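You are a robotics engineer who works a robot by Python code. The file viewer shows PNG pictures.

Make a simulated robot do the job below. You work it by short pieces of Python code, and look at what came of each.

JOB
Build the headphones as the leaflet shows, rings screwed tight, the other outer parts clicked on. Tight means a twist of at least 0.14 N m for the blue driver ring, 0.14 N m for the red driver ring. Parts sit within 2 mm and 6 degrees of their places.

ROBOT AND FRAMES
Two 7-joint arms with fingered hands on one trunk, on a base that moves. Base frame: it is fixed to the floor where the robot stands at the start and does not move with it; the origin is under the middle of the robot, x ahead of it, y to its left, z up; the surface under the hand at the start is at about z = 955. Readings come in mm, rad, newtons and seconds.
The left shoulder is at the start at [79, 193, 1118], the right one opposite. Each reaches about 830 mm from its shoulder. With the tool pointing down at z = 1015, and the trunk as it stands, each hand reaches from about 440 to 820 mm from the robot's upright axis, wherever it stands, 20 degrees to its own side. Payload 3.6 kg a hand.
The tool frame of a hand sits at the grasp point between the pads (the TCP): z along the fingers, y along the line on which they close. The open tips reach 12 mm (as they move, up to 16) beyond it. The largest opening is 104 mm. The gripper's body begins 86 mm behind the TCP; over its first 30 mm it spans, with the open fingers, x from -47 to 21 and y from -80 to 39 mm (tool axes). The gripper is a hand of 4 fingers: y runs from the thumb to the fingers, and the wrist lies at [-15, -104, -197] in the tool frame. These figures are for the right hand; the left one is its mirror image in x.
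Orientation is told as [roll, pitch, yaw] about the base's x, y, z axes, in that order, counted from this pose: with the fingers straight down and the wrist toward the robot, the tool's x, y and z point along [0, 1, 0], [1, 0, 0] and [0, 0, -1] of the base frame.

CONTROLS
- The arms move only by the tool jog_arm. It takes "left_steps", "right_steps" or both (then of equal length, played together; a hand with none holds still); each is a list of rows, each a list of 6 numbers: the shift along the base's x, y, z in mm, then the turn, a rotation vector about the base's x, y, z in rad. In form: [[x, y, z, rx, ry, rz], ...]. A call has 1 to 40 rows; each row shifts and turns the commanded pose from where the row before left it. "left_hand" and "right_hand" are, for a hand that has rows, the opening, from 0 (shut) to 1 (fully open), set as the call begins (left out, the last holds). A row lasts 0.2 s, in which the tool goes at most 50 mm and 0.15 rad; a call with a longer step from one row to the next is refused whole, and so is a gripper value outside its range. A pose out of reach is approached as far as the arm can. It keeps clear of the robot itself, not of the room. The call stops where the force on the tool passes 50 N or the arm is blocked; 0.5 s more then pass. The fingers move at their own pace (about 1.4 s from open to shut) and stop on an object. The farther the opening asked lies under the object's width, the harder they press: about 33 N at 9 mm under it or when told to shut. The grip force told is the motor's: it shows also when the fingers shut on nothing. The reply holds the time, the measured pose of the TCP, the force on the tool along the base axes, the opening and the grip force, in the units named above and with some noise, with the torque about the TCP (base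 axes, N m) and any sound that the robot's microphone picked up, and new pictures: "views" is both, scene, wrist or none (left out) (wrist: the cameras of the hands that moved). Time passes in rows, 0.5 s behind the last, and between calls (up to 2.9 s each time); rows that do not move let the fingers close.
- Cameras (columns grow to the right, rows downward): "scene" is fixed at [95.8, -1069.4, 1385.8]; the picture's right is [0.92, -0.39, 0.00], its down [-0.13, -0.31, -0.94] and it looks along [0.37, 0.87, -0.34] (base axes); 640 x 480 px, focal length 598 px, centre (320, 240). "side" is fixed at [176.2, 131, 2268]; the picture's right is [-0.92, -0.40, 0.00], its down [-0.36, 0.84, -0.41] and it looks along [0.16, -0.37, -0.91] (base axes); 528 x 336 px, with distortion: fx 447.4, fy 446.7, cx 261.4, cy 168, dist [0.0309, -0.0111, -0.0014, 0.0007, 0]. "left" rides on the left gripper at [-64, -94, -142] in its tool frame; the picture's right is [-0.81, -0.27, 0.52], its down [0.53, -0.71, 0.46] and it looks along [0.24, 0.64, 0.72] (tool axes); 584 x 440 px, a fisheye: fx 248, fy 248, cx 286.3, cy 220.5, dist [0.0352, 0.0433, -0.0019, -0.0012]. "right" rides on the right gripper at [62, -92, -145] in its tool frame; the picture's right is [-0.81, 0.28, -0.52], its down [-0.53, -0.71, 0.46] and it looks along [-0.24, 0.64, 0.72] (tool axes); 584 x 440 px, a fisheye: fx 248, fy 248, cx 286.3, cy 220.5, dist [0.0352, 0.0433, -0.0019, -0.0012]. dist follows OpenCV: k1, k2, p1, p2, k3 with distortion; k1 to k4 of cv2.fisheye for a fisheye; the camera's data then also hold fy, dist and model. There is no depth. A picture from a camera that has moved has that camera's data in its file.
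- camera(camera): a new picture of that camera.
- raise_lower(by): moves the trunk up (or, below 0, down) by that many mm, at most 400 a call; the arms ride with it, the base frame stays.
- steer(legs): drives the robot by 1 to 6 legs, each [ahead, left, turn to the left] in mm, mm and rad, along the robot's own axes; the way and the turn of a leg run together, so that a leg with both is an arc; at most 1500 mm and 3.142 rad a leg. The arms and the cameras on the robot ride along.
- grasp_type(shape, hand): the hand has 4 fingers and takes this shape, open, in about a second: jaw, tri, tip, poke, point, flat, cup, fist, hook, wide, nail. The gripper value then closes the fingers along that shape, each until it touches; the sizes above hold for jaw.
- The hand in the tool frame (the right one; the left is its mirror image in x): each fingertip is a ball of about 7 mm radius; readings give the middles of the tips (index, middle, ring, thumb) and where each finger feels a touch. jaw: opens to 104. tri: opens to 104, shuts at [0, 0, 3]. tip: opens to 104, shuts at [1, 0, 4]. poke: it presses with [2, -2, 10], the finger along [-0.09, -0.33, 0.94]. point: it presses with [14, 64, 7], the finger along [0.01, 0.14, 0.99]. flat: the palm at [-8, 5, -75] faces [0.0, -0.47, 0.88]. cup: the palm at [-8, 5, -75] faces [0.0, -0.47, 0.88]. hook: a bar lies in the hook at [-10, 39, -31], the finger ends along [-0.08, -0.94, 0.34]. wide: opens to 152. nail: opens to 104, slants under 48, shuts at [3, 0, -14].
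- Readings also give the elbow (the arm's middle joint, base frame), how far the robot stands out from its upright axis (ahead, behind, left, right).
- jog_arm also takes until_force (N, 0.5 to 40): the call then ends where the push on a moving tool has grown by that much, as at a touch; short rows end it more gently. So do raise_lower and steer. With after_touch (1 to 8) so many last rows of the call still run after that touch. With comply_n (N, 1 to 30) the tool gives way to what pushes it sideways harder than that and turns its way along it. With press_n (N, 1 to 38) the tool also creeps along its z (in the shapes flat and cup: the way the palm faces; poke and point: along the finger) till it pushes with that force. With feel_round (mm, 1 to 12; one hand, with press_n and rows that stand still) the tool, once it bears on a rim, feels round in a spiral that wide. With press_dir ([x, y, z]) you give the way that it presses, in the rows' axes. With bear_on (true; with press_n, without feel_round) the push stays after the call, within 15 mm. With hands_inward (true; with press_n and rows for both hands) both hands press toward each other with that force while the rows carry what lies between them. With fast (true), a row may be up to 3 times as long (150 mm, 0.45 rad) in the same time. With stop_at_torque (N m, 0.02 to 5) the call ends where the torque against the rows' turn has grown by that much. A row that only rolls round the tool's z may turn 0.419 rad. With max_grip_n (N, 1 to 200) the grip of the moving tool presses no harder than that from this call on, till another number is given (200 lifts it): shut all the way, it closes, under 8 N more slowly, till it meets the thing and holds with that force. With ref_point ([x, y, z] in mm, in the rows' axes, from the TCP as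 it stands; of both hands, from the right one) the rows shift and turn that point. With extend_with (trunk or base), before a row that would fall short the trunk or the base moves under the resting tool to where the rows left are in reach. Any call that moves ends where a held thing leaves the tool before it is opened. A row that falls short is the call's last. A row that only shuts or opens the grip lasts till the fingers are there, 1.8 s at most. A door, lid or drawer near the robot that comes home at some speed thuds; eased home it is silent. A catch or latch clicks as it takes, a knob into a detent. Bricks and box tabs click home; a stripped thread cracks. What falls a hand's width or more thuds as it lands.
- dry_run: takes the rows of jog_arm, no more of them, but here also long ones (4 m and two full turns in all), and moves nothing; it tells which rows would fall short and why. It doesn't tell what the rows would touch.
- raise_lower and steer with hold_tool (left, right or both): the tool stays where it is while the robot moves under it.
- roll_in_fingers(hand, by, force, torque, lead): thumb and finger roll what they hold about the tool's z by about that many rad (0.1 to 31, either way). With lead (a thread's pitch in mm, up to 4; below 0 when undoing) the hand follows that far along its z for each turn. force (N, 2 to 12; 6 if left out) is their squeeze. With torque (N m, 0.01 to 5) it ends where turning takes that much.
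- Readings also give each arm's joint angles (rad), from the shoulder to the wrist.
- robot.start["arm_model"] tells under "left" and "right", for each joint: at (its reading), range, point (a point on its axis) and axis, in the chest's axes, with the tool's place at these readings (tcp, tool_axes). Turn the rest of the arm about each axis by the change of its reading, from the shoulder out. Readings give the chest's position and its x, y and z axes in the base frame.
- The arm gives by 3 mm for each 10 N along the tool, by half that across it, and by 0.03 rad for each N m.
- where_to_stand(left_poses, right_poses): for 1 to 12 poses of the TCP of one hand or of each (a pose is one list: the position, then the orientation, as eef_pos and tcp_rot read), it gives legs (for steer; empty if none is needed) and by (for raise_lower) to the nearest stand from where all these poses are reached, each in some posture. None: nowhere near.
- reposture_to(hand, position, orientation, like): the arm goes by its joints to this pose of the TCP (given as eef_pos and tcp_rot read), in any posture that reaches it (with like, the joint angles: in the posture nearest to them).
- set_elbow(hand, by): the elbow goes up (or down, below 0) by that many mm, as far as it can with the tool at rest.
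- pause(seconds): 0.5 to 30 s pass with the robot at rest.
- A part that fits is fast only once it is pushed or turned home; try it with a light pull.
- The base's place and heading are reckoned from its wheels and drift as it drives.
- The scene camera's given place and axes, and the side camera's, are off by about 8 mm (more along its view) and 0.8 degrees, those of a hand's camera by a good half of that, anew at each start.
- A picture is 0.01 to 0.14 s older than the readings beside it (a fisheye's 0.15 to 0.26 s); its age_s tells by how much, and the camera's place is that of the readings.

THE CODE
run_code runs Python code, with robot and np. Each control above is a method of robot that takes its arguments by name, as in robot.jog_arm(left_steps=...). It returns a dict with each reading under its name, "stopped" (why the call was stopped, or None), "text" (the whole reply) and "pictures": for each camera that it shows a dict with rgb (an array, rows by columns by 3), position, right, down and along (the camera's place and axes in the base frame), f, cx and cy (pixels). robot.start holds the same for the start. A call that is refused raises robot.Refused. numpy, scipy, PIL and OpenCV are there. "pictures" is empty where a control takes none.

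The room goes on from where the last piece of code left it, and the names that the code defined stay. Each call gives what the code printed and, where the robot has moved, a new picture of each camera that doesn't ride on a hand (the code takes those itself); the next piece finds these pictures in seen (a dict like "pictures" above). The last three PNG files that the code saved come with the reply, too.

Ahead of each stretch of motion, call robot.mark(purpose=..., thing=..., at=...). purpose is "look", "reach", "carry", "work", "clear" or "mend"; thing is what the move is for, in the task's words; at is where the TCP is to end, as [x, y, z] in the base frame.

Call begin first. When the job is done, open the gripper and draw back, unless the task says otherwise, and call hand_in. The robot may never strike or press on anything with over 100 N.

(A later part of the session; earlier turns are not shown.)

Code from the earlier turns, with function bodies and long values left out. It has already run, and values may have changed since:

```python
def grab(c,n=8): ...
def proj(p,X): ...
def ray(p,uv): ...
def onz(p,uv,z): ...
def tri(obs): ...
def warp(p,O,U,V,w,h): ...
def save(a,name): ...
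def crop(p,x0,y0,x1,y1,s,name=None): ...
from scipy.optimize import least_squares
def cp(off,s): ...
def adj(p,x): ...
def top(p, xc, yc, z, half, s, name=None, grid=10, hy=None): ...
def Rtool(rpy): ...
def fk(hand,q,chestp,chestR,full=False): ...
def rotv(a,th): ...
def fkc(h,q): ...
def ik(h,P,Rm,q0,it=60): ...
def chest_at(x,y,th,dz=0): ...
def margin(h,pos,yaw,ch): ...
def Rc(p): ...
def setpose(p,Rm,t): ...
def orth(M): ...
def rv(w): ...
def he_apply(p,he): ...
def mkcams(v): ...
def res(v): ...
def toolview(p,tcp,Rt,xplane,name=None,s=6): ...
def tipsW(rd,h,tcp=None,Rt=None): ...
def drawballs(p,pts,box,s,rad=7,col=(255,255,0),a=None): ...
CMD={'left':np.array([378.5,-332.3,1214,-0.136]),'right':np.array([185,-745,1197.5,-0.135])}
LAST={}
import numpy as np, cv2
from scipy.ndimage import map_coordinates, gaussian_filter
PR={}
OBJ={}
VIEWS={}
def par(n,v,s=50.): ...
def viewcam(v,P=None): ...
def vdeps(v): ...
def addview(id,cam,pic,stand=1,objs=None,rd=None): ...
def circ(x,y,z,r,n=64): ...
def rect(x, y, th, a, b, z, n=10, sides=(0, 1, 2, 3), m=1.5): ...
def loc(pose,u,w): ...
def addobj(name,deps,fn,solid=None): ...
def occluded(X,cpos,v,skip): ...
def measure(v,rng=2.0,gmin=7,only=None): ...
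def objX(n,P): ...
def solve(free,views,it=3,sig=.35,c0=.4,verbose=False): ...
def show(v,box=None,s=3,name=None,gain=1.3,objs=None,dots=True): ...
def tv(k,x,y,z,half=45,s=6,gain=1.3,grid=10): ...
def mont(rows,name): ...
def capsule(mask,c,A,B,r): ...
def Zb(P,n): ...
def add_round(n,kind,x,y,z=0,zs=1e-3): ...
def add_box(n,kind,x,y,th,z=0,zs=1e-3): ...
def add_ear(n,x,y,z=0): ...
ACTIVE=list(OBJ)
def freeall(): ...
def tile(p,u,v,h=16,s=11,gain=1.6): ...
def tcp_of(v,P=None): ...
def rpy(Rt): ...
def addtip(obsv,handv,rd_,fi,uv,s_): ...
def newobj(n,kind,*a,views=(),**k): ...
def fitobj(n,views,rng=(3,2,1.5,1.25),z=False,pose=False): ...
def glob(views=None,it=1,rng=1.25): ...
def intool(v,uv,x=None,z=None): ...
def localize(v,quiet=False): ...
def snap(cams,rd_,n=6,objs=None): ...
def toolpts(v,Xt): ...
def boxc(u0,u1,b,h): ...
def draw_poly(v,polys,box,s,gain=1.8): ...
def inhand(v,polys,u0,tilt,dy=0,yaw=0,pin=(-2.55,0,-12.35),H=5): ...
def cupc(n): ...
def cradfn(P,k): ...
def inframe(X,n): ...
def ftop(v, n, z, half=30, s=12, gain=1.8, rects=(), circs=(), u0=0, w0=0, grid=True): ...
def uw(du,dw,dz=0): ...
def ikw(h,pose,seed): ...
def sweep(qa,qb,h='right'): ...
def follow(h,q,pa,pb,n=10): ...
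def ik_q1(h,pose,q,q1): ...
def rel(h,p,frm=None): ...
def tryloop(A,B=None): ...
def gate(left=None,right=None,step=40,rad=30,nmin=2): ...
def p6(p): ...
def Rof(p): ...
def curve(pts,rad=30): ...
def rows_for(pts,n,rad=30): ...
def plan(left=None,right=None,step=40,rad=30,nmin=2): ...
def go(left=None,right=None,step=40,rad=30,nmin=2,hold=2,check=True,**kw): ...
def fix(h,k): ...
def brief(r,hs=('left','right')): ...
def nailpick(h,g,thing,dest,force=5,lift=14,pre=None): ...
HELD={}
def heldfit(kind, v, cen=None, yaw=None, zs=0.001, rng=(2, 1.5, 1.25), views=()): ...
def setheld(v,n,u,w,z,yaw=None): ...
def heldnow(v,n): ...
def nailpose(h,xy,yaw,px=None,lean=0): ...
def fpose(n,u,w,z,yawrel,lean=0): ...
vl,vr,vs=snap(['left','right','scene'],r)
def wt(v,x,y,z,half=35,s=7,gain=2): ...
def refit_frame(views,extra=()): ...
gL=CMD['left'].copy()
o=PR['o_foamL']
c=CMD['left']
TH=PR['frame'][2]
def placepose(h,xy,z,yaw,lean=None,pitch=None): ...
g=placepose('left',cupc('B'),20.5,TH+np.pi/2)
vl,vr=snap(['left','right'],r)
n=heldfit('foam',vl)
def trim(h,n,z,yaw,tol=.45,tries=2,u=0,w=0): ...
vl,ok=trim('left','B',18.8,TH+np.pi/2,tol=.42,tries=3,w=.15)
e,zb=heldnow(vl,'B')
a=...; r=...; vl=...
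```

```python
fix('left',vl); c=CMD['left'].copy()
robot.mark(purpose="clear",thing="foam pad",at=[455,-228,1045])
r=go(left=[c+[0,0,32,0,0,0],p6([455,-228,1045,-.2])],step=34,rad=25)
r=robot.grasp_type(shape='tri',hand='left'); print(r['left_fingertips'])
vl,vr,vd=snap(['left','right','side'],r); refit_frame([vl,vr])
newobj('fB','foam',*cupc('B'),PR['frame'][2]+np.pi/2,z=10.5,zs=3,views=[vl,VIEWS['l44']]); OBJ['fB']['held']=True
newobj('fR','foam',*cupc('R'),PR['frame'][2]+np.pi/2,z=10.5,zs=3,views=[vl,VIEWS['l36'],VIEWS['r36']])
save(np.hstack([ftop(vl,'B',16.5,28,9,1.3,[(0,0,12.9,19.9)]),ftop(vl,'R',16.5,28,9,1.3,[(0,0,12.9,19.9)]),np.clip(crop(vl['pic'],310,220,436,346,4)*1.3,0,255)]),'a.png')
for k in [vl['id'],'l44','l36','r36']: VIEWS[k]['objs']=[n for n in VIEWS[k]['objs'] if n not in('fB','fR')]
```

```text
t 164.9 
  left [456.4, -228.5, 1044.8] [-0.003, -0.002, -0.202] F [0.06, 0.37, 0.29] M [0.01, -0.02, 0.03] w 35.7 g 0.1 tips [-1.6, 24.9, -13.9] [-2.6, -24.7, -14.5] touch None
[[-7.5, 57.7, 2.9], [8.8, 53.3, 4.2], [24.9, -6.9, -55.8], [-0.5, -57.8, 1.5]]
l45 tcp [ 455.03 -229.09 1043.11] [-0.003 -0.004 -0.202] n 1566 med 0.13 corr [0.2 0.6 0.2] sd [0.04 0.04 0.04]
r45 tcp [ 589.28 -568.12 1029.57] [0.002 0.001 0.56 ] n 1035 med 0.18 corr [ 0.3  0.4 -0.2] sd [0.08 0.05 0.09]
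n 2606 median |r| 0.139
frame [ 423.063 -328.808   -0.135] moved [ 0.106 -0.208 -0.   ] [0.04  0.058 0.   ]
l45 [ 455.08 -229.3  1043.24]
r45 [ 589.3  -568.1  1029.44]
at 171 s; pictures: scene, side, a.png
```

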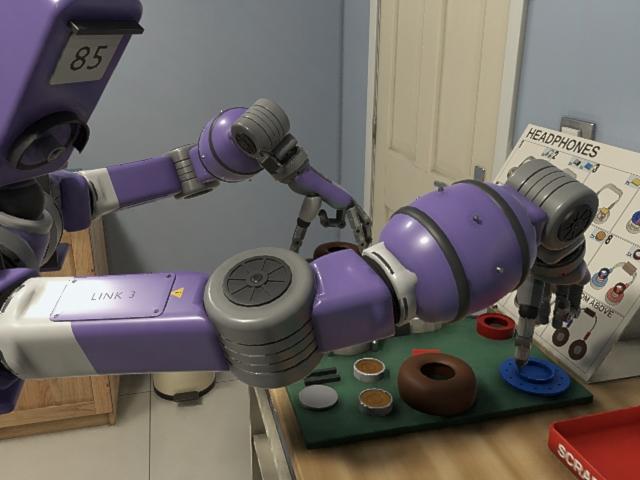

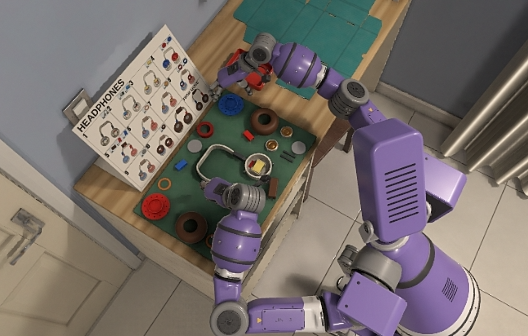

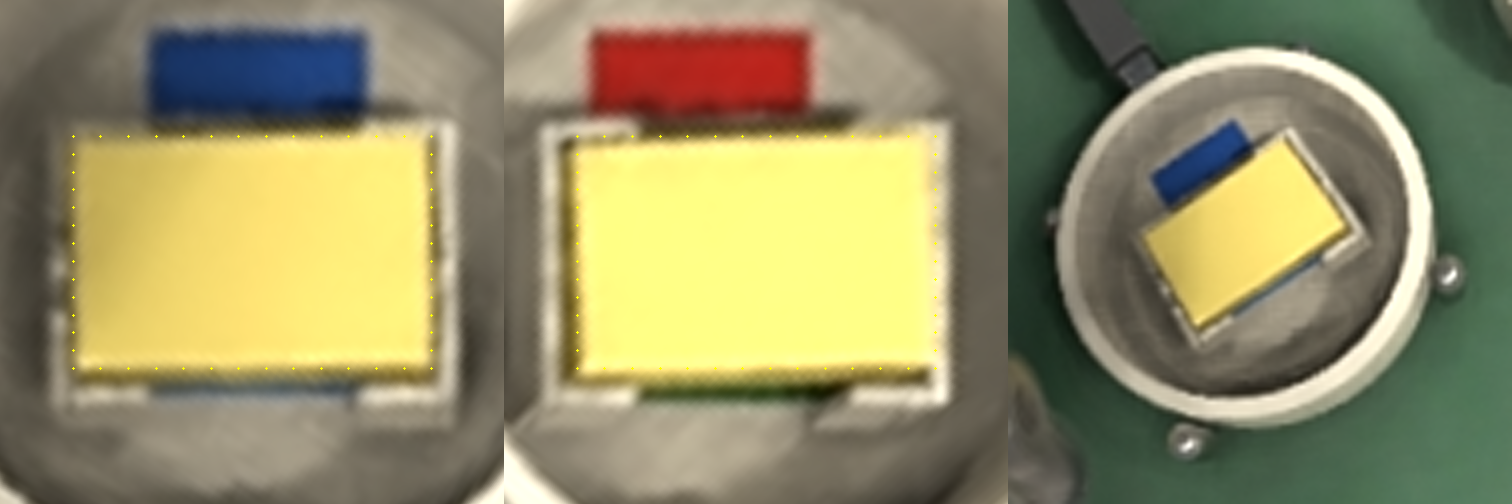

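```python
fix('left',vl); fix('right',vr); CMD['left'][4:]=0
fitobj('bafB',[vr,vs,VIEWS['r37'],VIEWS['s0']],rng=(1.5,1.25)); 
oB=PR['o_bafB']; oR=PR['o_bafR']; print(oR)
gR=p6([oB[0],oB[1],PR['zm'][0]+11.5,.56]); gR[:2]+=(Rof(gR)@[0.3,0.6,0])[:2]
gL=p6([oR[0],oR[1],PR['zm'][0]+11.5,-.6]); gL[:2]+=(Rof(gL)@[-0.3,0.6,0])[:2]
robot.mark(purpose="reach",thing="blue baffle (right hand) and red baffle (left hand)",at=gR[:3].tolist())
r=go(right=[gR+[0,0,30,0,0,0],gR+[0,0,14,0,0,0]],left=[gL+[-25,-8,52,0,0,0],gL+[0,0,20,0,0,0]],step=34,rad=20)
vr,vl=snap(['right','left'],r); fitobj('bafB',[vr,VIEWS['r45'],VIEWS['s0']],rng=(1.5,1.25)); fitobj('bafR',[vl,VIEWS['l17'],VIEWS['s0']],rng=(1.5,1.25))
save(np.hstack([show(vr,(180,180,360,390),4,dots=False,gain=1.5),show(vl,(215,180,395,390),4,dots=False,gain=1.5)]),'a.png')
```

```text
bafB [ 594.526 -565.137] z [0.] sd [0.038 0.042] n 533 med 0.08
[ 650.181 -144.16 ]
t 173.6 
  left [653.6, -142.9, 996.2] [0.002, 0.001, -0.603] F [-0.21, 0.25, 0.05] M [-0.01, -0.01, 0.01] w 98.3 g 0.1 tips [-9.2, 56.7, 2.7] [-0.2, -59.3, 1.9] touch None
  right [594.8, -563.9, 993.4] [0.003, 0.0, 0.562] F [-0.26, -0.03, 0.22] M [0.0, 0.0, 0.0] w 96.7 g 0.1 tips [8.4, 57.8, 3.0] [1.0, -59.1, 0.8] touch None
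r46 tcp [ 594.74 -564.61  992.47] [0.003 0.    0.56 ] n 817 med 0.16 corr [1.4 0.2 0.4] sd [0.07 0.04 0.09]
l46 tcp [ 650.93 -142.92  997.19] [ 0.003 -0.001 -0.601] n 757 med 0.18 corr [-1.1  0.5 -0.3] sd [0.09 0.06 0.12]
bafB [ 594.506 -565.124] z [0.] sd [0.038 0.043] n 375 med 0.08
bafR [ 650.208 -144.176] z [-0.] sd [0.056 0.058] n 383 med 0.16
at 176 s; pictures: scene, side, a.png
```

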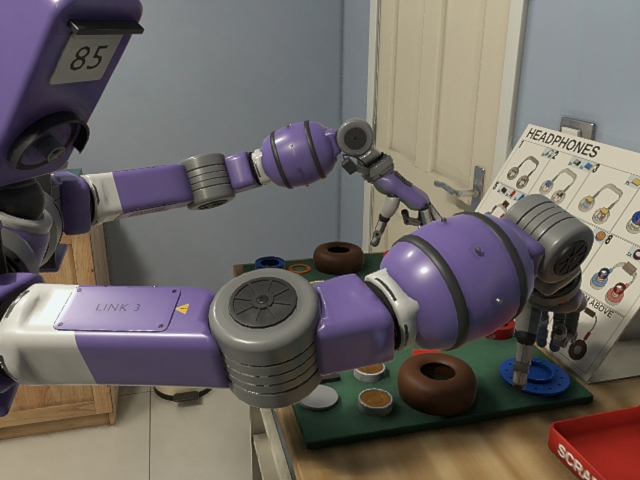

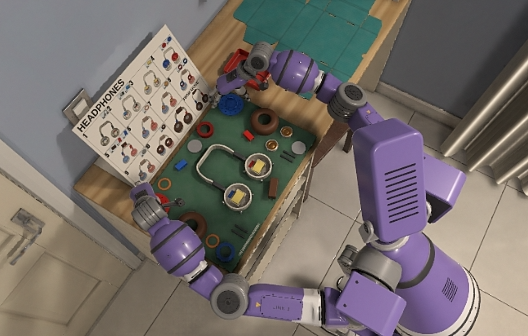

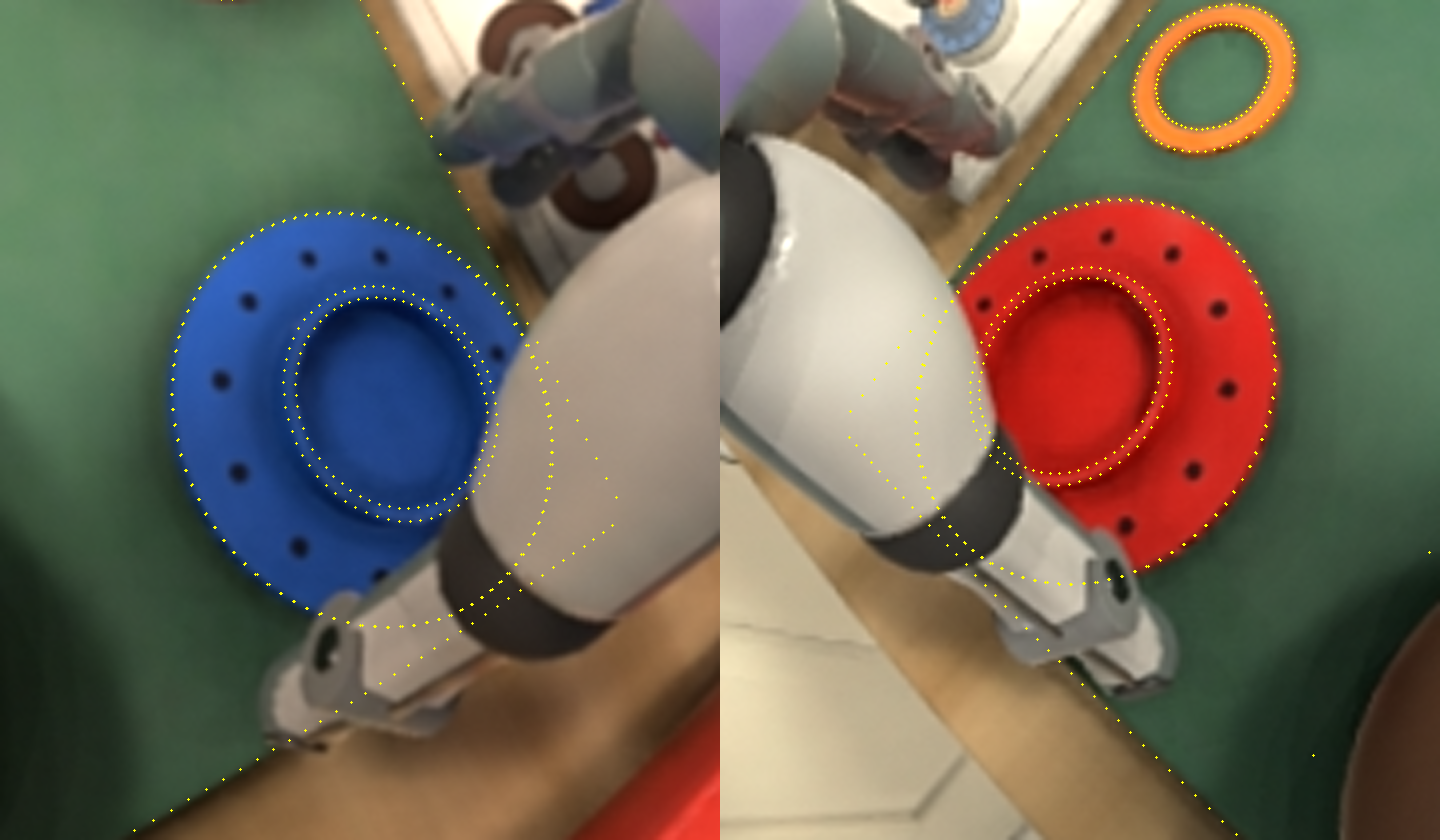

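```python
fix('left',vl); fix('right',vr)
def tripick(h,g,thing,dest,force=12,lift=14,opening=None,press=True):
    robot.mark(purpose="reach",thing=thing,at=[float(x) for x in g[:3]])
    kw={} if opening is None else {h+'_hand':opening}
    r=go(**{h:[g+[0,0,1.0 if press else 0,0,0,0]]},step=12,hold=1,until_force=4,**kw)
    if r['stopped']: print('CHECK contact'); return r,False
    r=robot.jog_arm(**{h+'_steps':[[0]*6]*(4 if press else 1),h+'_hand':0},max_grip_n=force,**({'press_n':2} if press else {})); brief(r,[h]); print(r[h+'_fingertips'])
    robot.mark(purpose="carry",thing=thing,at=[float(x) for x in dest])
    r=robot.jog_arm(**{h+'_steps':[[0,0,lift*.43,0,0,0],[0,0,lift*.57,0,0,0],[0]*6,[0]*6]}); brief(r,[h]); print(r[h+'_fingertips'])
    CMD[h]=g+[0,0,lift,0,0,0]; return r,True
gR[2]=PR['zm'][0]+10.3
r,ok=tripick('right',gR,'blue baffle',[*cupc('B'),998],opening=.92)
if ok:
    ACTIVE.remove('bafB'); vr,vs=snap(['right','scene'],r)
    n=heldfit('baf',vr,Rof(gR).T@(np.r_[PR['o_bafB'],PR['zm'][0]]-gR[:3]),None,zs=2)
    save(np.hstack([show(vr,(200,180,360,360),4,objs=[n],dots=False,gain=1.6),np.clip(crop(vs['pic'],490,315,580,405,8)*1.6,0,255)]),'a.png')
```

```text
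t 177.1 
  right [594.5, -564.7, 978.7] [0.005, 0.0, 0.559] F [-0.1, 0.5, 0.4] M [-0.01, 0.0, 0.03] w 97.2 g 0.2 tips [7.6, 54.4, 4.0] [-0.4, -55.7, 2.6] touch None
t 180.1 
  right [594.4, -564.2, 978.4] [0.004, 0.002, 0.559] F [0.28, 0.47, 2.17] M [-0.02, 0.04, 0.01] w 78.3 g 11.8 tips [9.2, 37.9, 4.6] [-0.1, -53.8, 3.5] touch [[7.7, 33.8, 3.7], [-7.8, 35.3, 5.7], None, [-1.7, -48.8, 4.3]]
[[9.2, 37.9, 4.6], [-9.4, 39.5, 3.6], [-24.4, -6.0, -63.0], [-0.1, -53.8, 3.5]]
t 181.4 
  right [593.6, -563.3, 991.0] [0.002, 0.001, 0.56] F [0.15, 0.17, 0.19] M [0.03, 0.0, 0.0] w 62.6 g 12.3 tips [9.3, 31.8, 3.9] [-0.4, -43.1, 3.6] touch [[7.8, 26.7, 4.1], [-8.4, 27.1, 4.0], None, [0.4, -39.6, 4.2]]
[[9.3, 31.8, 3.9], [-9.0, 32.5, 3.1], [-24.8, -4.0, -65.1], [-0.4, -43.1, 3.6]]
r47 tcp [ 594.36 -564.56  990.59] [ 0.002 -0.     0.559] n 701 med 0.16 corr [ 0.4 -0.2 -0.9] sd [0.12 0.05 0.1 ]
held_r47 [ 593.686 -565.971] z [13.704] sd [0.39  0.165] n 8 med 0.16
in hand [-0.86 -1.32  9.56] None
at 181 s; pictures: scene, side, a.png
```

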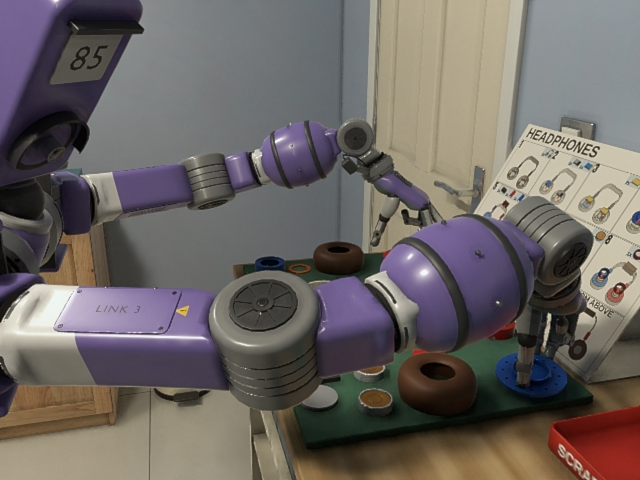

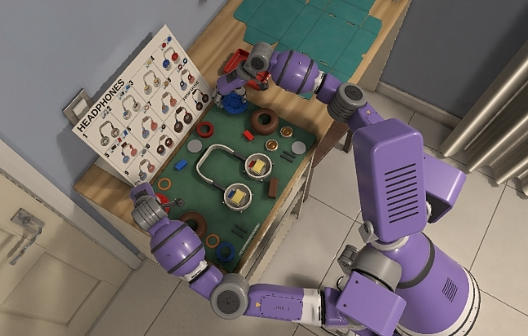

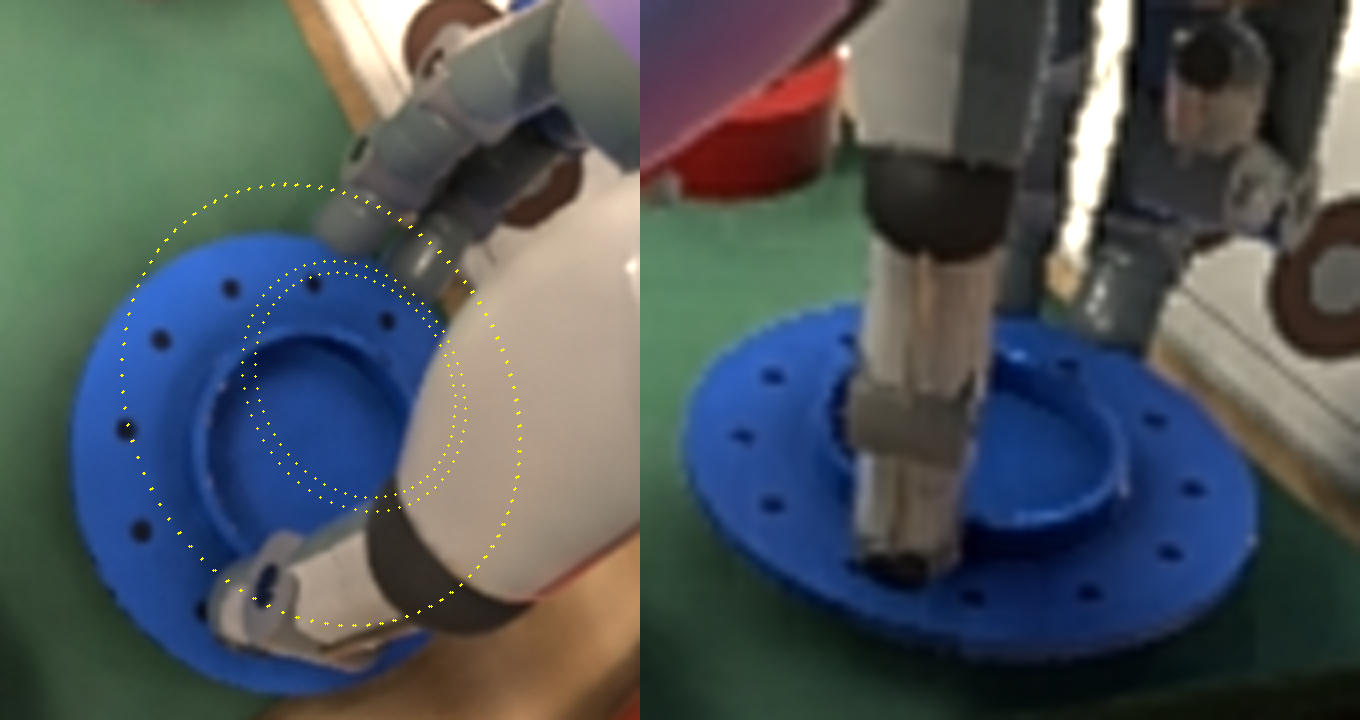

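```python
fix('right',vr); c=CMD['right'].copy()
robot.mark(purpose="mend",thing="blue baffle",at=[c[0],c[1],985])
r=robot.jog_arm(right_steps=[[0,0,-1.5,0,0,0]]*7,until_force=2); brief(r,['right'])
CMD['right'][2]=r['right_eef_pos'][2]
r=robot.jog_arm(right_steps=[[0]*6,[0]*6,[0,0,6,0,0,0],[0,0,10,0,0,0],[0,0,5,0,0,0]],right_hand=0.8,max_grip_n=20); CMD['right'][2]+=21
r=robot.grasp_type(shape='nail',hand='right')
r=robot.jog_arm(right_steps=[[0]*6],right_hand=0.5); brief(r,['right'])
vr,=snap(['right'],r)
save(wt(vr,590,-567,7,55,6,1.5),'a.png')
```

```text
t 183.2 stopped in row 7 (right hand): the force on the tool changed by as much as was asked; the commanded pose now lies on the row's line, as far along as the tool got
  right [593.9, -563.3, 987.3] [0.002, 0.002, 0.56] F [-0.4, 0.6, -0.2] M [0.01, 0.0, -0.02] w 60.7 g 12.0 tips [8.7, 31.6, 3.1] [0.5, -44.5, 3.3] touch [[8.1, 26.1, 4.0], [-8.2, 26.3, 4.6], None, [0.4, -39.7, 4.7]]
t 187.7 
  right [596.0, -563.7, 1007.0] [0.002, 0.001, 0.56] F [-0.09, -0.1, -0.04] M [-0.02, 0.01, 0.02] w 54.1 g 11.7 tips [0.0, 29.5, -9.4] [-0.2, -32.2, -11.3] touch None
r48 tcp [ 594.94 -565.24 1005.76] [ 0.002 -0.     0.559] n 760 med 0.17 corr [-0.1  0.5  0.2] sd [0.11 0.05 0.1 ]
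at 188 s; pictures: scene, side, a.png
```

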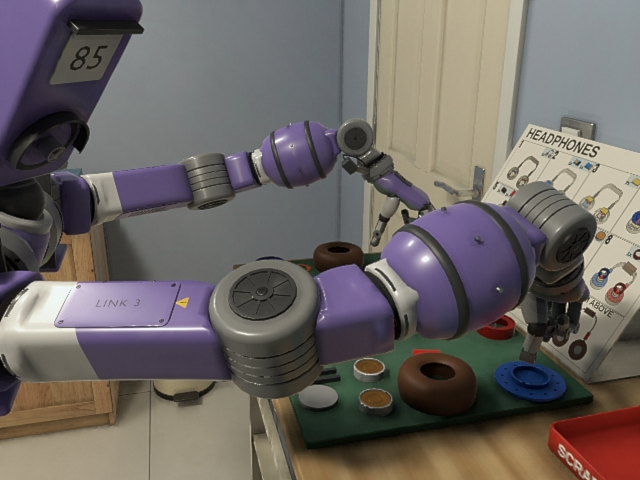

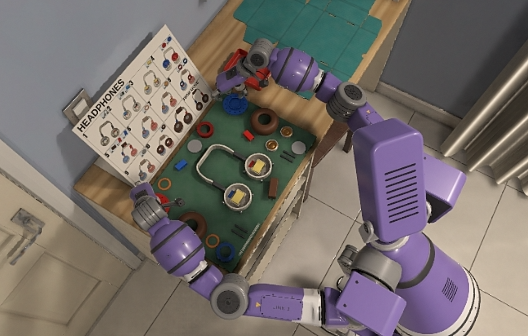

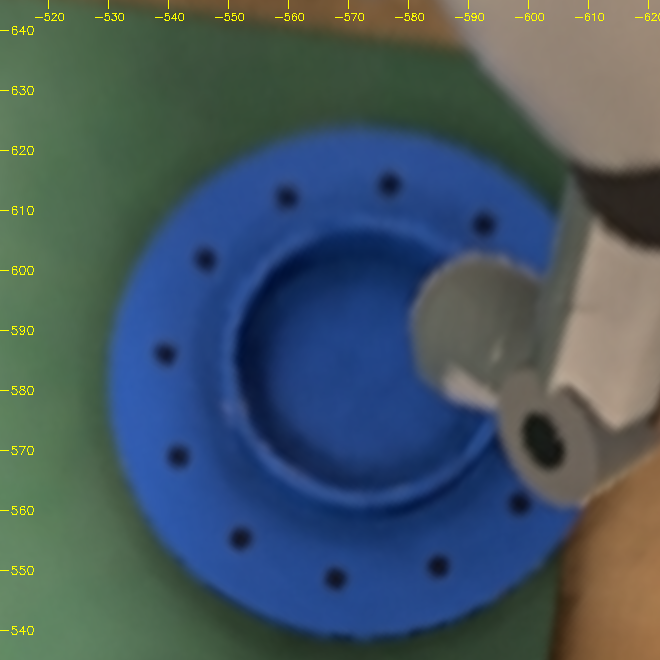

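```python
r=robot.pause(seconds=1.0); brief(r,['right'])
vr,vs=snap(['right','scene'],r)
newobj('bafB2','baf',581.3,-572.3,views=[vr,vs]); ACTIVE.append('bafB2'); fitobj('bafB2',[vr,vs],rng=(2,1.25))
save(np.hstack([show(vr,(190,200,350,360),4,objs=['bafB2'],dots=False,gain=1.6),show(vs,(488,325,568,405),8,objs=['bafB2'],dots=False,gain=1.6)]),'a.png')
```

```text
t 188.7 
  right [596.0, -563.7, 1007.0] [0.002, 0.001, 0.56] F [0.06, 0.01, 0.1] M [-0.01, -0.02, 0.02] w 52.8 g 0.1 tips [0.2, 33.0, -11.4] [-0.3, -34.0, -12.9] touch None
r49 tcp [ 594.95 -565.21 1005.75] [ 0.002 -0.     0.559] n 760 med 0.17 corr [-0.1  0.5  0.2] sd [0.11 0.06 0.1 ]
bafB2 [ 581.405 -572.316] z [0.] sd [0.046 0.054] n 258 med 0.1
at 189 s; pictures: scene, side, a.png
```

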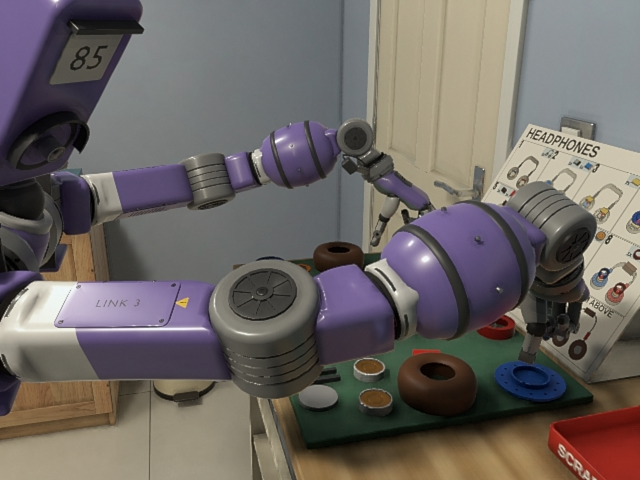

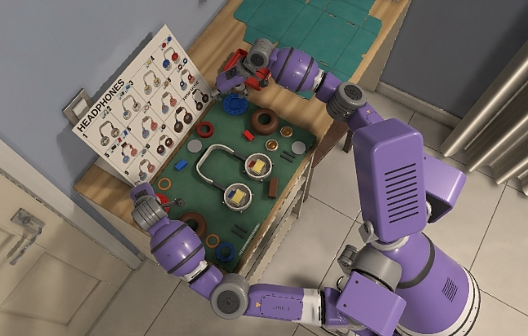

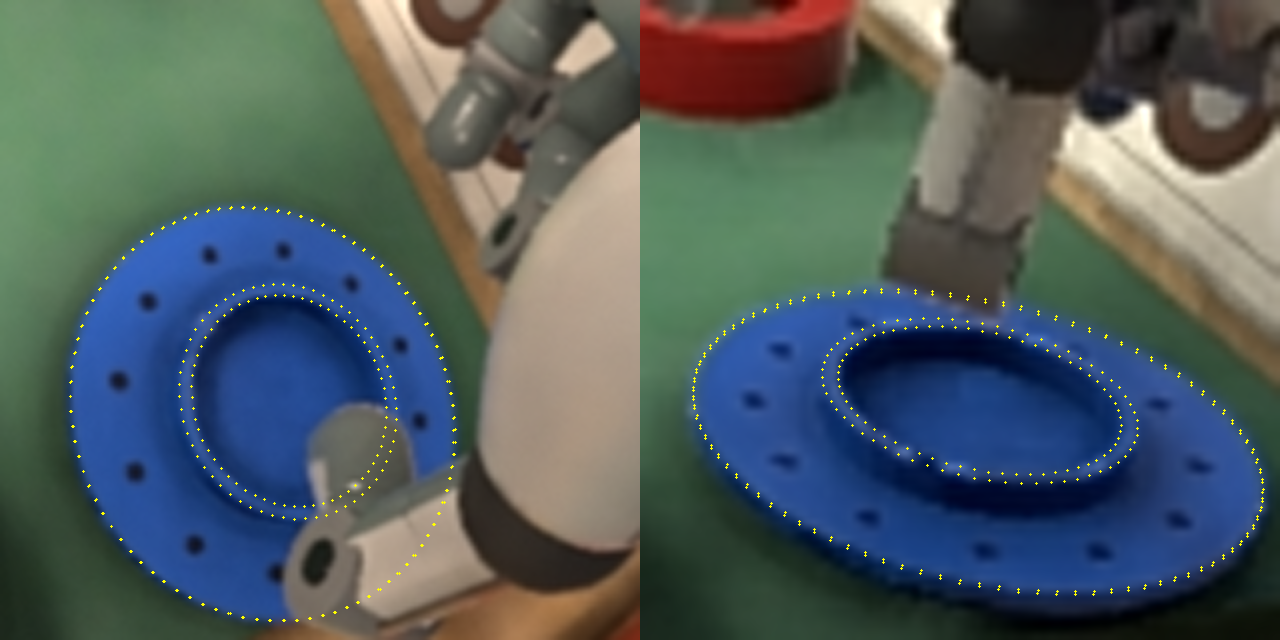

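```python
fix('right',vr); o=PR['o_bafB2']
def nailpick(h,g,thing,dest,force=5,lift=14,pre=None,opening=None):
    robot.mark(purpose="reach",thing=thing,at=[float(x) for x in g[:3]])
    kw={} if opening is None else {h+'_hand':opening}
    r=go(**{h:(pre or [])+[g+[0,0,2.5,0,0,0]]},step=14,rad=8,hold=0,until_force=4,**kw)
    if r['stopped']: print('CHECK contact'); return r,False
    r=robot.jog_arm(**{h+'_steps':[[0]*6]*4},press_n=3); brief(r,[h])
    tc=r.get(h+'_touch')
    if tc is None or tc[1] or tc[2] or abs(r[h+'_eef_pos'][2]-g[2]-.7)>2.6: print('CHECK contact'); return r,False
    r=robot.jog_arm(**{h+'_steps':[[0]*6]*3,h+'_hand':0},max_grip_n=force,press_n=3); brief(r,[h])
    robot.mark(purpose="carry",thing=thing,at=[float(x) for x in dest])
    r=robot.jog_arm(**{h+'_steps':[[0,0,lift*.43,0,0,0],[0,0,lift*.57,0,0,0],[0]*6,[0]*6]}); brief(r,[h])
    CMD[h]=g+[0,0,lift-1,0,0,0]; return r,True
gR=nailpose('right',o,.56,px=.7); gR[2]+=7.2+.5
r,ok=nailpick('right',gR,'blue baffle',[*cupc('B'),986],force=8,pre=[gR+[0,0,14,0,0,0]],opening=.48)
if ok:
    ACTIVE.remove('bafB2'); vr,vs=snap(['right','scene'],r)
    n=heldfit('baf',vr,Rof(gR).T@(np.r_[o,PR['zm'][0]]-gR[:3]),None,zs=1,views=[vs])
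    save(np.hstack([show(vr,(200,180,360,360),4,objs=[n],dots=False,gain=1.6),show(vs,(485,315,575,405),8,objs=[n],dots=False,gain=1.6)]),'a.png')
```

```text
t 190.7 
  right [581.4, -572.6, 971.7] [0.003, 0.001, 0.56] F [0.0, -0.6, 0.2] M [0.02, -0.01, 0.02] w 49.6 g 0.2 tips [1.1, 32.1, -12.9] [1.2, -32.2, -13.7] touch None
t 191.8 
  right [582.2, -573.9, 969.4] [0.002, -0.003, 0.558] F [0.18, -0.31, 1.62] M [0.0, -0.01, -0.02] w 49.2 g 0.0 tips [1.1, 32.1, -12.9] [1.2, -32.2, -13.7] touch [[3.3, 29.7, -5.0], None, None, [-3.1, -28.9, -5.1]]
t 192.9 
  right [580.1, -573.0, 969.1] [0.003, 0.0, 0.557] F [0.11, -0.39, 1.71] M [-0.01, -0.02, -0.02] w 42.1 g 7.9 tips [1.3, 27.8, -13.5] [0.5, -27.6, -15.3] touch [[2.0, 23.9, -13.0], None, None, [-0.3, -22.8, -11.0]]
t 193.9 
  right [580.8, -573.0, 981.9] [0.005, 0.0, 0.56] F [0.11, -0.33, -0.48] M [0.03, -0.01, -0.01] w 41.7 g 7.8 tips [1.3, 27.8, -13.5] [1.7, -28.2, -14.4] touch [[-1.1, 24.2, -8.7], None, None, [-1.3, -22.9, -8.2]]
r50 tcp [ 581.38 -573.41  980.68] [0.002 0.    0.56 ] n 684 med 0.16 corr [ 1.8  0.4 -2.2] sd [0.11 0.07 0.09]
held_r50 [ 580.474 -573.037] z [12.543] sd [0.208 0.168] n 104 med 0.33
in hand [ 0.8  -0.57  0.82] None
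at 194 s; pictures: scene, side, a.png
```

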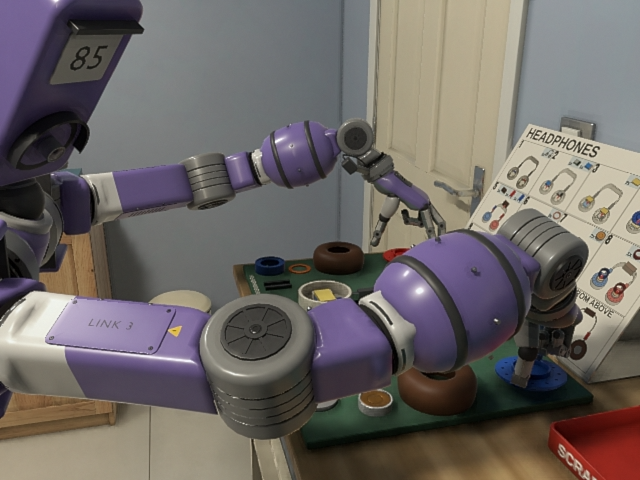

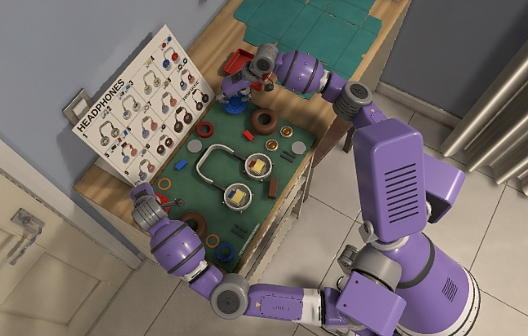

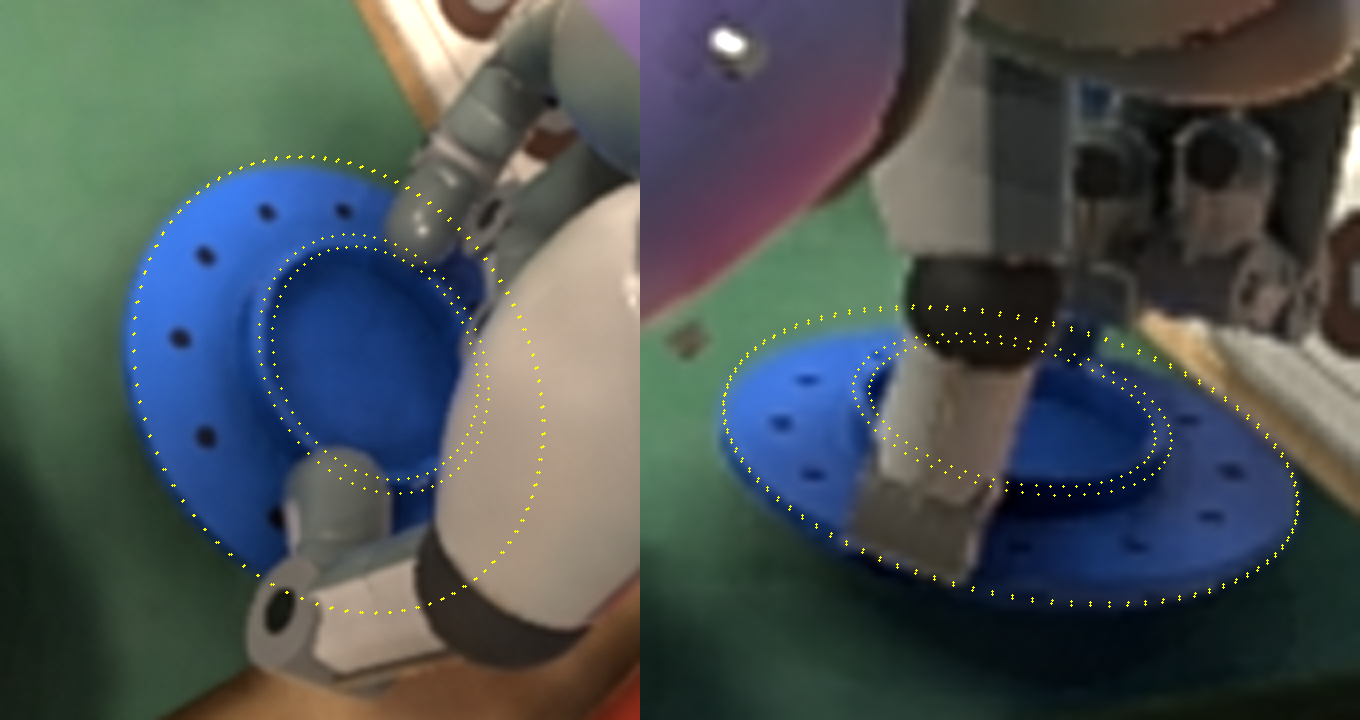

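```python
def dotc(v,uv,rad=3):
    g_=v['img'].max(2); u,w=int(round(uv[0])),int(round(uv[1]))
    sub=g_[w-rad:w+rad+1,u-rad:u+rad+1]; j,i=np.unravel_index(gaussian_filter(sub,.6).argmin(),sub.shape); u+=i-rad; w+=j-rad
    sub=g_[w-3:w+4,u-3:u+4]; ring=np.r_[sub[0],sub[-1],sub[:,0],sub[:,-1]]; bg=np.median(ring)
    wt_=np.clip(bg-sub-.15*(bg-sub.min()),0,None); yy,xx=np.mgrid[-3:4,-3:4]
    return np.array([u+(wt_*xx).sum()/wt_.sum(),w+(wt_*yy).sum()/wt_.sum()]),(bg-sub.min())/bg,ring.std()/bg
def holefit(obs,x0,RH=33.1,fixz=None):
    # obs: (view,uv); x: flange-top centre, tilt x, tilt y, phase
    def pts(x,k): a=x[5]+k*np.pi/6; return x[:3]+np.stack([RH*np.cos(a),RH*np.sin(a),0*a],-1)@rv([x[3],x[4],0]).T
    x=np.array(x0,float); cams=[viewcam(v) for v,_ in obs]
    an=np.array([np.arctan2(*(onz(c,uv,x[2])-x[:3])[[1,0]]) for c,(v,uv) in zip(cams,obs)]); x[5]=np.angle(np.exp(12j*an).sum())/12
    ks=np.round((an-x[5])/(np.pi/6))
    f=lambda x:np.r_[np.concatenate([(proj(c,pts(x,k))-uv)*(1 if v['cam']!='scene' else .6) for c,(v,uv),k in zip(cams,obs,ks)])/.2,(x[2]-x0[2])/(fixz or 5)]
    s=least_squares(f,x,loss='soft_l1'); sd=np.sqrt(np.diag(np.linalg.inv(s.jac.T@s.jac)))
    print('holes',len(obs),'fit',s.x.round(3),'sd',sd.round(3),'rms px',(np.sqrt(np.mean(s.fun[:-1]**2))*.2).round(2)); return s.x
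def findholes(v,x,RH=33.1):
    a=x[5]+np.arange(12)*np.pi/6; X=x[:3]+np.stack([RH*np.cos(a),RH*np.sin(a),0*a],-1)@rv([x[3],x[4],0]).T; out=[]
    for uv in proj(viewcam(v),X):
        if not(8<uv[0]<v['img'].shape[1]-8 and 8<uv[1]<v['img'].shape[0]-8): continue
        q,con,sdv=dotc(v,uv,2)
        if con>.3 and sdv<.12 and np.linalg.norm(q-uv)<2.6: out.append((v,q))
    return out
# hole radius from the flat baffle
v49=VIEWS['r49']; cA=cp((190,200),4); ob0=[(v49,dotc(v49,cA(*q))[0]) for q in [(283,250),(209,255),(148,301),(119,380),(135,471),(195,544),(351,283),(400,345),(419,421)]]
Xh=np.array([onz(viewcam(v49),uv,PR['zm'][0]+7.2) for _,uv in ob0]); print('RH',np.linalg.norm(Xh[:,:2]-PR['o_bafB2'],axis=1).round(2))
holefit(ob0,[*PR['o_bafB2'],PR['zm'][0]+7.2,0,0,0],fixz=.3)
cA=cp((200,180),4); cS=cp((485,315),8)
obs=[(vr,dotc(vr,cA(*q))[0]) for q in [(344,211),(267,212),(206,256),(180,338),(206,437)]]+[(vs,dotc(vs,cS(q[0]-640,q[1]),1)[0]) for q in [(807,380),(781,423),(813,473),(1135,544),(1211,516),(1231,470)]]
xb=holefit(obs,[580.5,-573,PR['zm'][0]+19.7,0,0,0]); t_,Rt=tcp_of(vr); print('centre in tool',Rt.T@(xb[:3]-t_),'normal in tool',Rt.T@rv([xb[3],xb[4],0])[:,2])
```

```text
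RH [32.98 33.02 32.99 33.09 33.19 33.27 32.88 32.8  32.79]
holes 9 fit [ 581.285 -572.383  974.472    0.009    0.005   -0.135] sd [0.146 0.057 0.266 0.007 0.005 0.002] rms px 0.05
holes 11 fit [ 580.901 -572.373  986.105   -0.124    0.012   -0.129] sd [0.251 0.107 0.297 0.008 0.006 0.003] rms px 0.37
centre in tool [ 1.143  0.145 -5.418] normal in tool [ 0.101  0.076 -0.992]
at 194 s; pictures: none, as the robot has not moved
```

```python
r=robot.pause(seconds=1.0); brief(r,['right'])
vr,vs=snap(['right','scene'],r)
def baf_inhand(vh,others,x0):
    x=x0
    for i in range(2):
        obs=findholes(vh,x)+sum([findholes(v,x) for v in others],[]); x=holefit(obs,x)
    t_,Rt=tcp_of(vh); c_=Rt.T@(x[:3]-t_); n_=Rt.T@rv([x[3],x[4],0])[:,2]; print('centre in tool',c_.round(2),'normal in tool',n_.round(3)); return x,c_,n_
xb,cb,nb=baf_inhand(vr,[],xb); xb,cb,nb=baf_inhand(vr,[vs],xb)
def bafpolys(x):
    Rm=rv([x[3],x[4],0]); return [x[:3]+circ(0,0,z,R_,24)[0][np.r_[0:24,0]]@Rm.T for R_,z in((42.2,0),(23.3,6.1),(21,6.1))]
def dots(v,polys,box,s,gain=1.6):
    a=np.ascontiguousarray(np.clip(crop(v['pic'],*box,s)*gain,0,255).astype(np.uint8))
    for Xw in polys:
        for q in ((proj(viewcam(v),Xw)-box[:2]+.5)*s-.5).round().astype(int): cv2.circle(a,tuple(q.tolist()),1,(255,255,0),-1)
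    return a
def bafpolys(x):
    Rm=rv([x[3],x[4],0]); return [x[:3]+circ(0,0,z,R_,60)[0]@Rm.T for R_,z in((42.2,0),(23.3,6.1),(21,6.1))]
save(np.hstack([dots(vr,bafpolys(xb),(220,205,340,340),5.334)[:720],dots(vs,bafpolys(xb),(485,315,575,405),8)]),'a.png')
```

```text
t 194.9 
  right [580.8, -573.0, 981.8] [0.005, 0.0, 0.56] F [0.15, -0.04, -0.38] M [0.02, 0.0, 0.0] w 41.7 g 8.4 tips [1.3, 27.8, -13.5] [1.7, -28.2, -14.4] touch [[-1.0, 24.7, -9.3], None, None, [-0.9, -23.0, -8.3]]
r51 tcp [ 581.35 -573.41  981.58] [0.002 0.    0.559] n 698 med 0.17 corr [ 1.9  0.4 -1.1] sd [0.11 0.07 0.09]
holes 4 fit [ 579.938 -572.415  988.082   -0.112    0.032   -0.134] sd [1.536 0.296 2.645 0.029 0.02  0.004] rms px 0.02
holes 4 fit [ 579.668 -572.459  988.568   -0.115    0.035   -0.133] sd [1.49  0.29  2.556 0.028 0.019 0.004] rms px 0.02
centre in tool [ 1.71 -0.92 -6.98] normal in tool [ 0.081  0.091 -0.993]
holes 5 fit [ 584.767 -571.432  980.741   -0.085   -0.031   -0.129] sd [0.908 0.174 1.414 0.013 0.018 0.005] rms px 0.24
holes 5 fit [ 580.256 -572.375  987.388   -0.104    0.028   -0.134] sd [0.809 0.137 1.388 0.018 0.011 0.004] rms px 0.03
centre in tool [ 1.47 -0.38 -5.81] normal in tool [ 0.075  0.079 -0.994]
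at 195 s; pictures: scene, side, a.png
```

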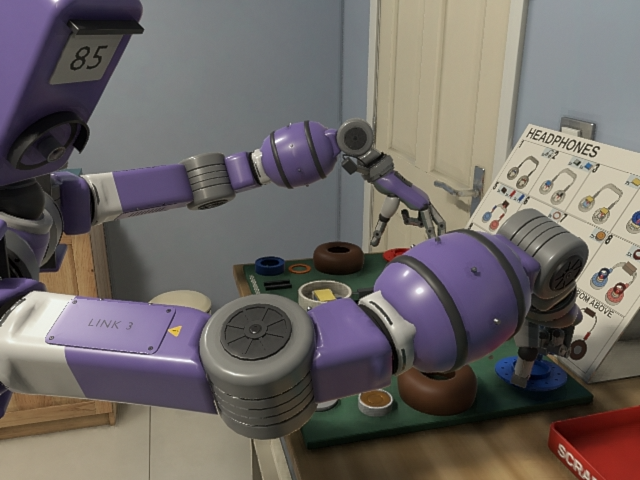

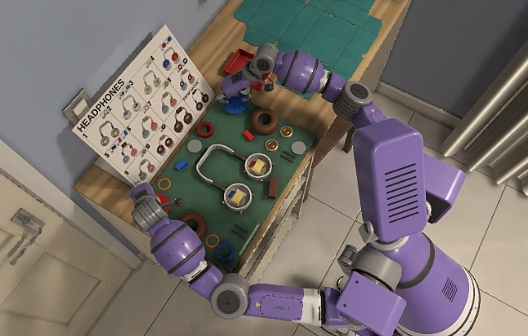

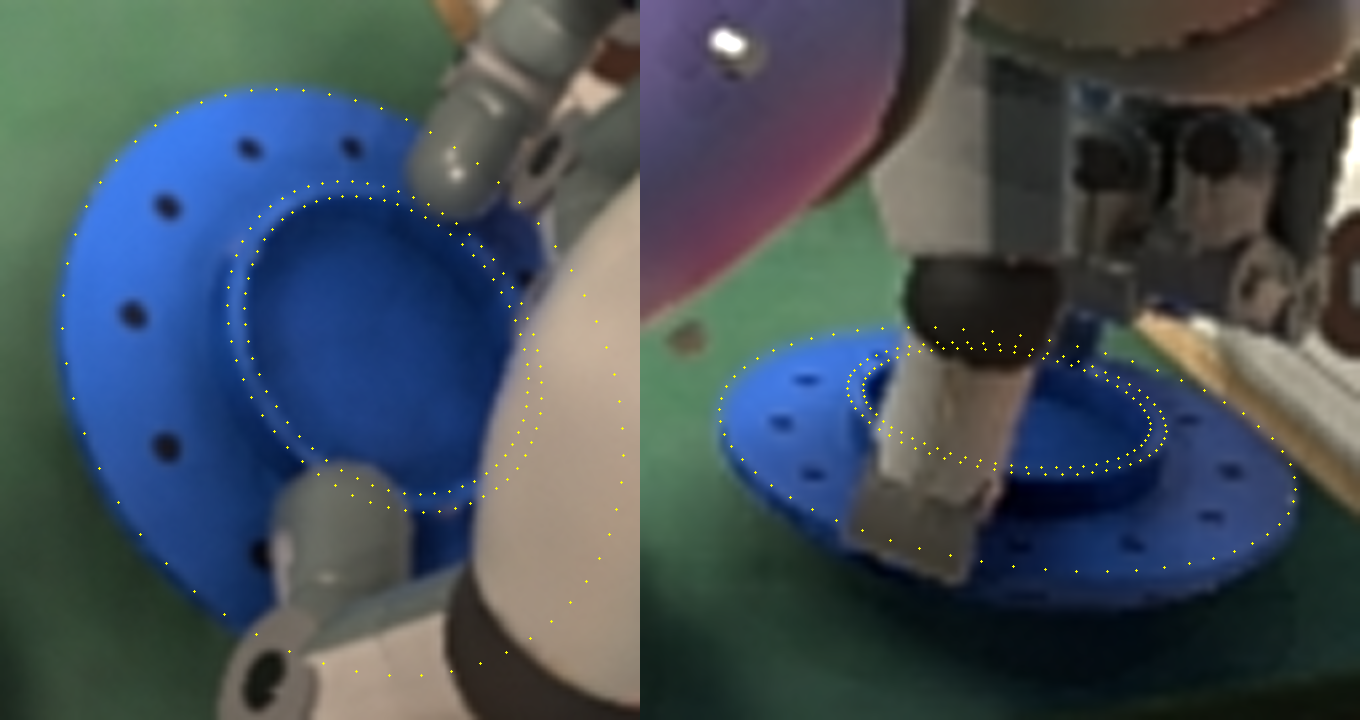

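```python
cA=cp((220,205),5.334)
oR_=[(vr,dotc(vr,cA(*q),1)[0]) for q in [(352,148),(250,149),(167,207),(133,315),(167,447)]]+[(vr,cA(525,277)),(vr,cA(264,553))]
oS_=[(vs,cS(q[0]-640,q[1])) for q in [(807,380),(781,423),(813,473),(1020,546),(1135,544),(1211,516),(1231,470),(1190,420)]]
print([q.round(1) for _,q in oR_])
for ob_ in (oR_,oS_,oR_+oS_):
    x=holefit(ob_,[580.5,-572.5,PR['zm'][0]+18.5,0,0,0]); t_,Rt=tcp_of(vr); print('   tool',(Rt.T@(x[:3]-t_)).round(2),(Rt.T@rv([x[3],x[4],0])[:,2]).round(3))
    a=x[5]+np.arange(12)*np.pi/6; X=x[:3]+np.stack([33*np.cos(a),33*np.sin(a),0*a],-1)@rv([x[3],x[4],0]).T
    print([ (lambda d:d[np.linalg.norm(d,axis=1).argmin()].round(1).tolist())(proj(viewcam(v),X)-uv) for v,uv in ob_])
xb=x
save(np.hstack([dots(vr,bafpolys(xb),(220,205,340,340),5.334)[:720],dots(vs,bafpolys(xb),(485,315,575,405),8)]),'a.png')
```

```text
[array([285.8, 232.5]), array([266.5, 232.6]), array([251. , 243.4]), array([244.7, 263.7]), array([251. , 288.5]), array([318. , 256.5]), array([269.1, 308.3])]
holes 7 fit [ 581.81  -572.03   985.147   -0.091    0.013   -0.125] sd [0.427 0.095 0.629 0.009 0.009 0.004] rms px 0.19
   tool [ 0.93  1.12 -3.57] [ 0.072  0.059 -0.996]
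[[-0.3, -0.3], [-0.1, 0.0], [0.2, 0.2], [0.2, 0.2], [0.2, -0.3], [0.1, 0.3], [-0.0, -0.1]]
holes 8 fit [ 580.484 -572.587  986.771   -0.095    0.021   -0.127] sd [2.42  2.435 1.982 0.008 0.008 0.008] rms px 0.05
   tool [ 1.17 -0.3  -5.19] [ 0.071  0.068 -0.995]
[[0.1, 0.1], [0.1, -0.0], [0.2, 0.0], [-0.1, -0.1], [-0.1, 0.0], [0.1, 0.0], [-0.1, 0.0], [-0.2, -0.0]]
holes 15 fit [ 581.043 -572.121  986.274   -0.098    0.021   -0.128] sd [0.174 0.098 0.202 0.005 0.005 0.003] rms px 0.17
   tool [ 1.27  0.42 -4.69] [ 0.074  0.07  -0.995]
[[-0.3, -0.2], [-0.1, 0.0], [0.1, 0.1], [0.1, 0.0], [0.1, -0.2], [0.4, 0.6], [0.1, 0.1], [0.2, 0.2], [0.1, 0.1], [0.2, 0.1], [-0.1, -0.1], [-0.1, -0.0], [0.1, 0.0], [-0.0, 0.1], [-0.1, 0.0]]
at 195 s; pictures: a.png
```

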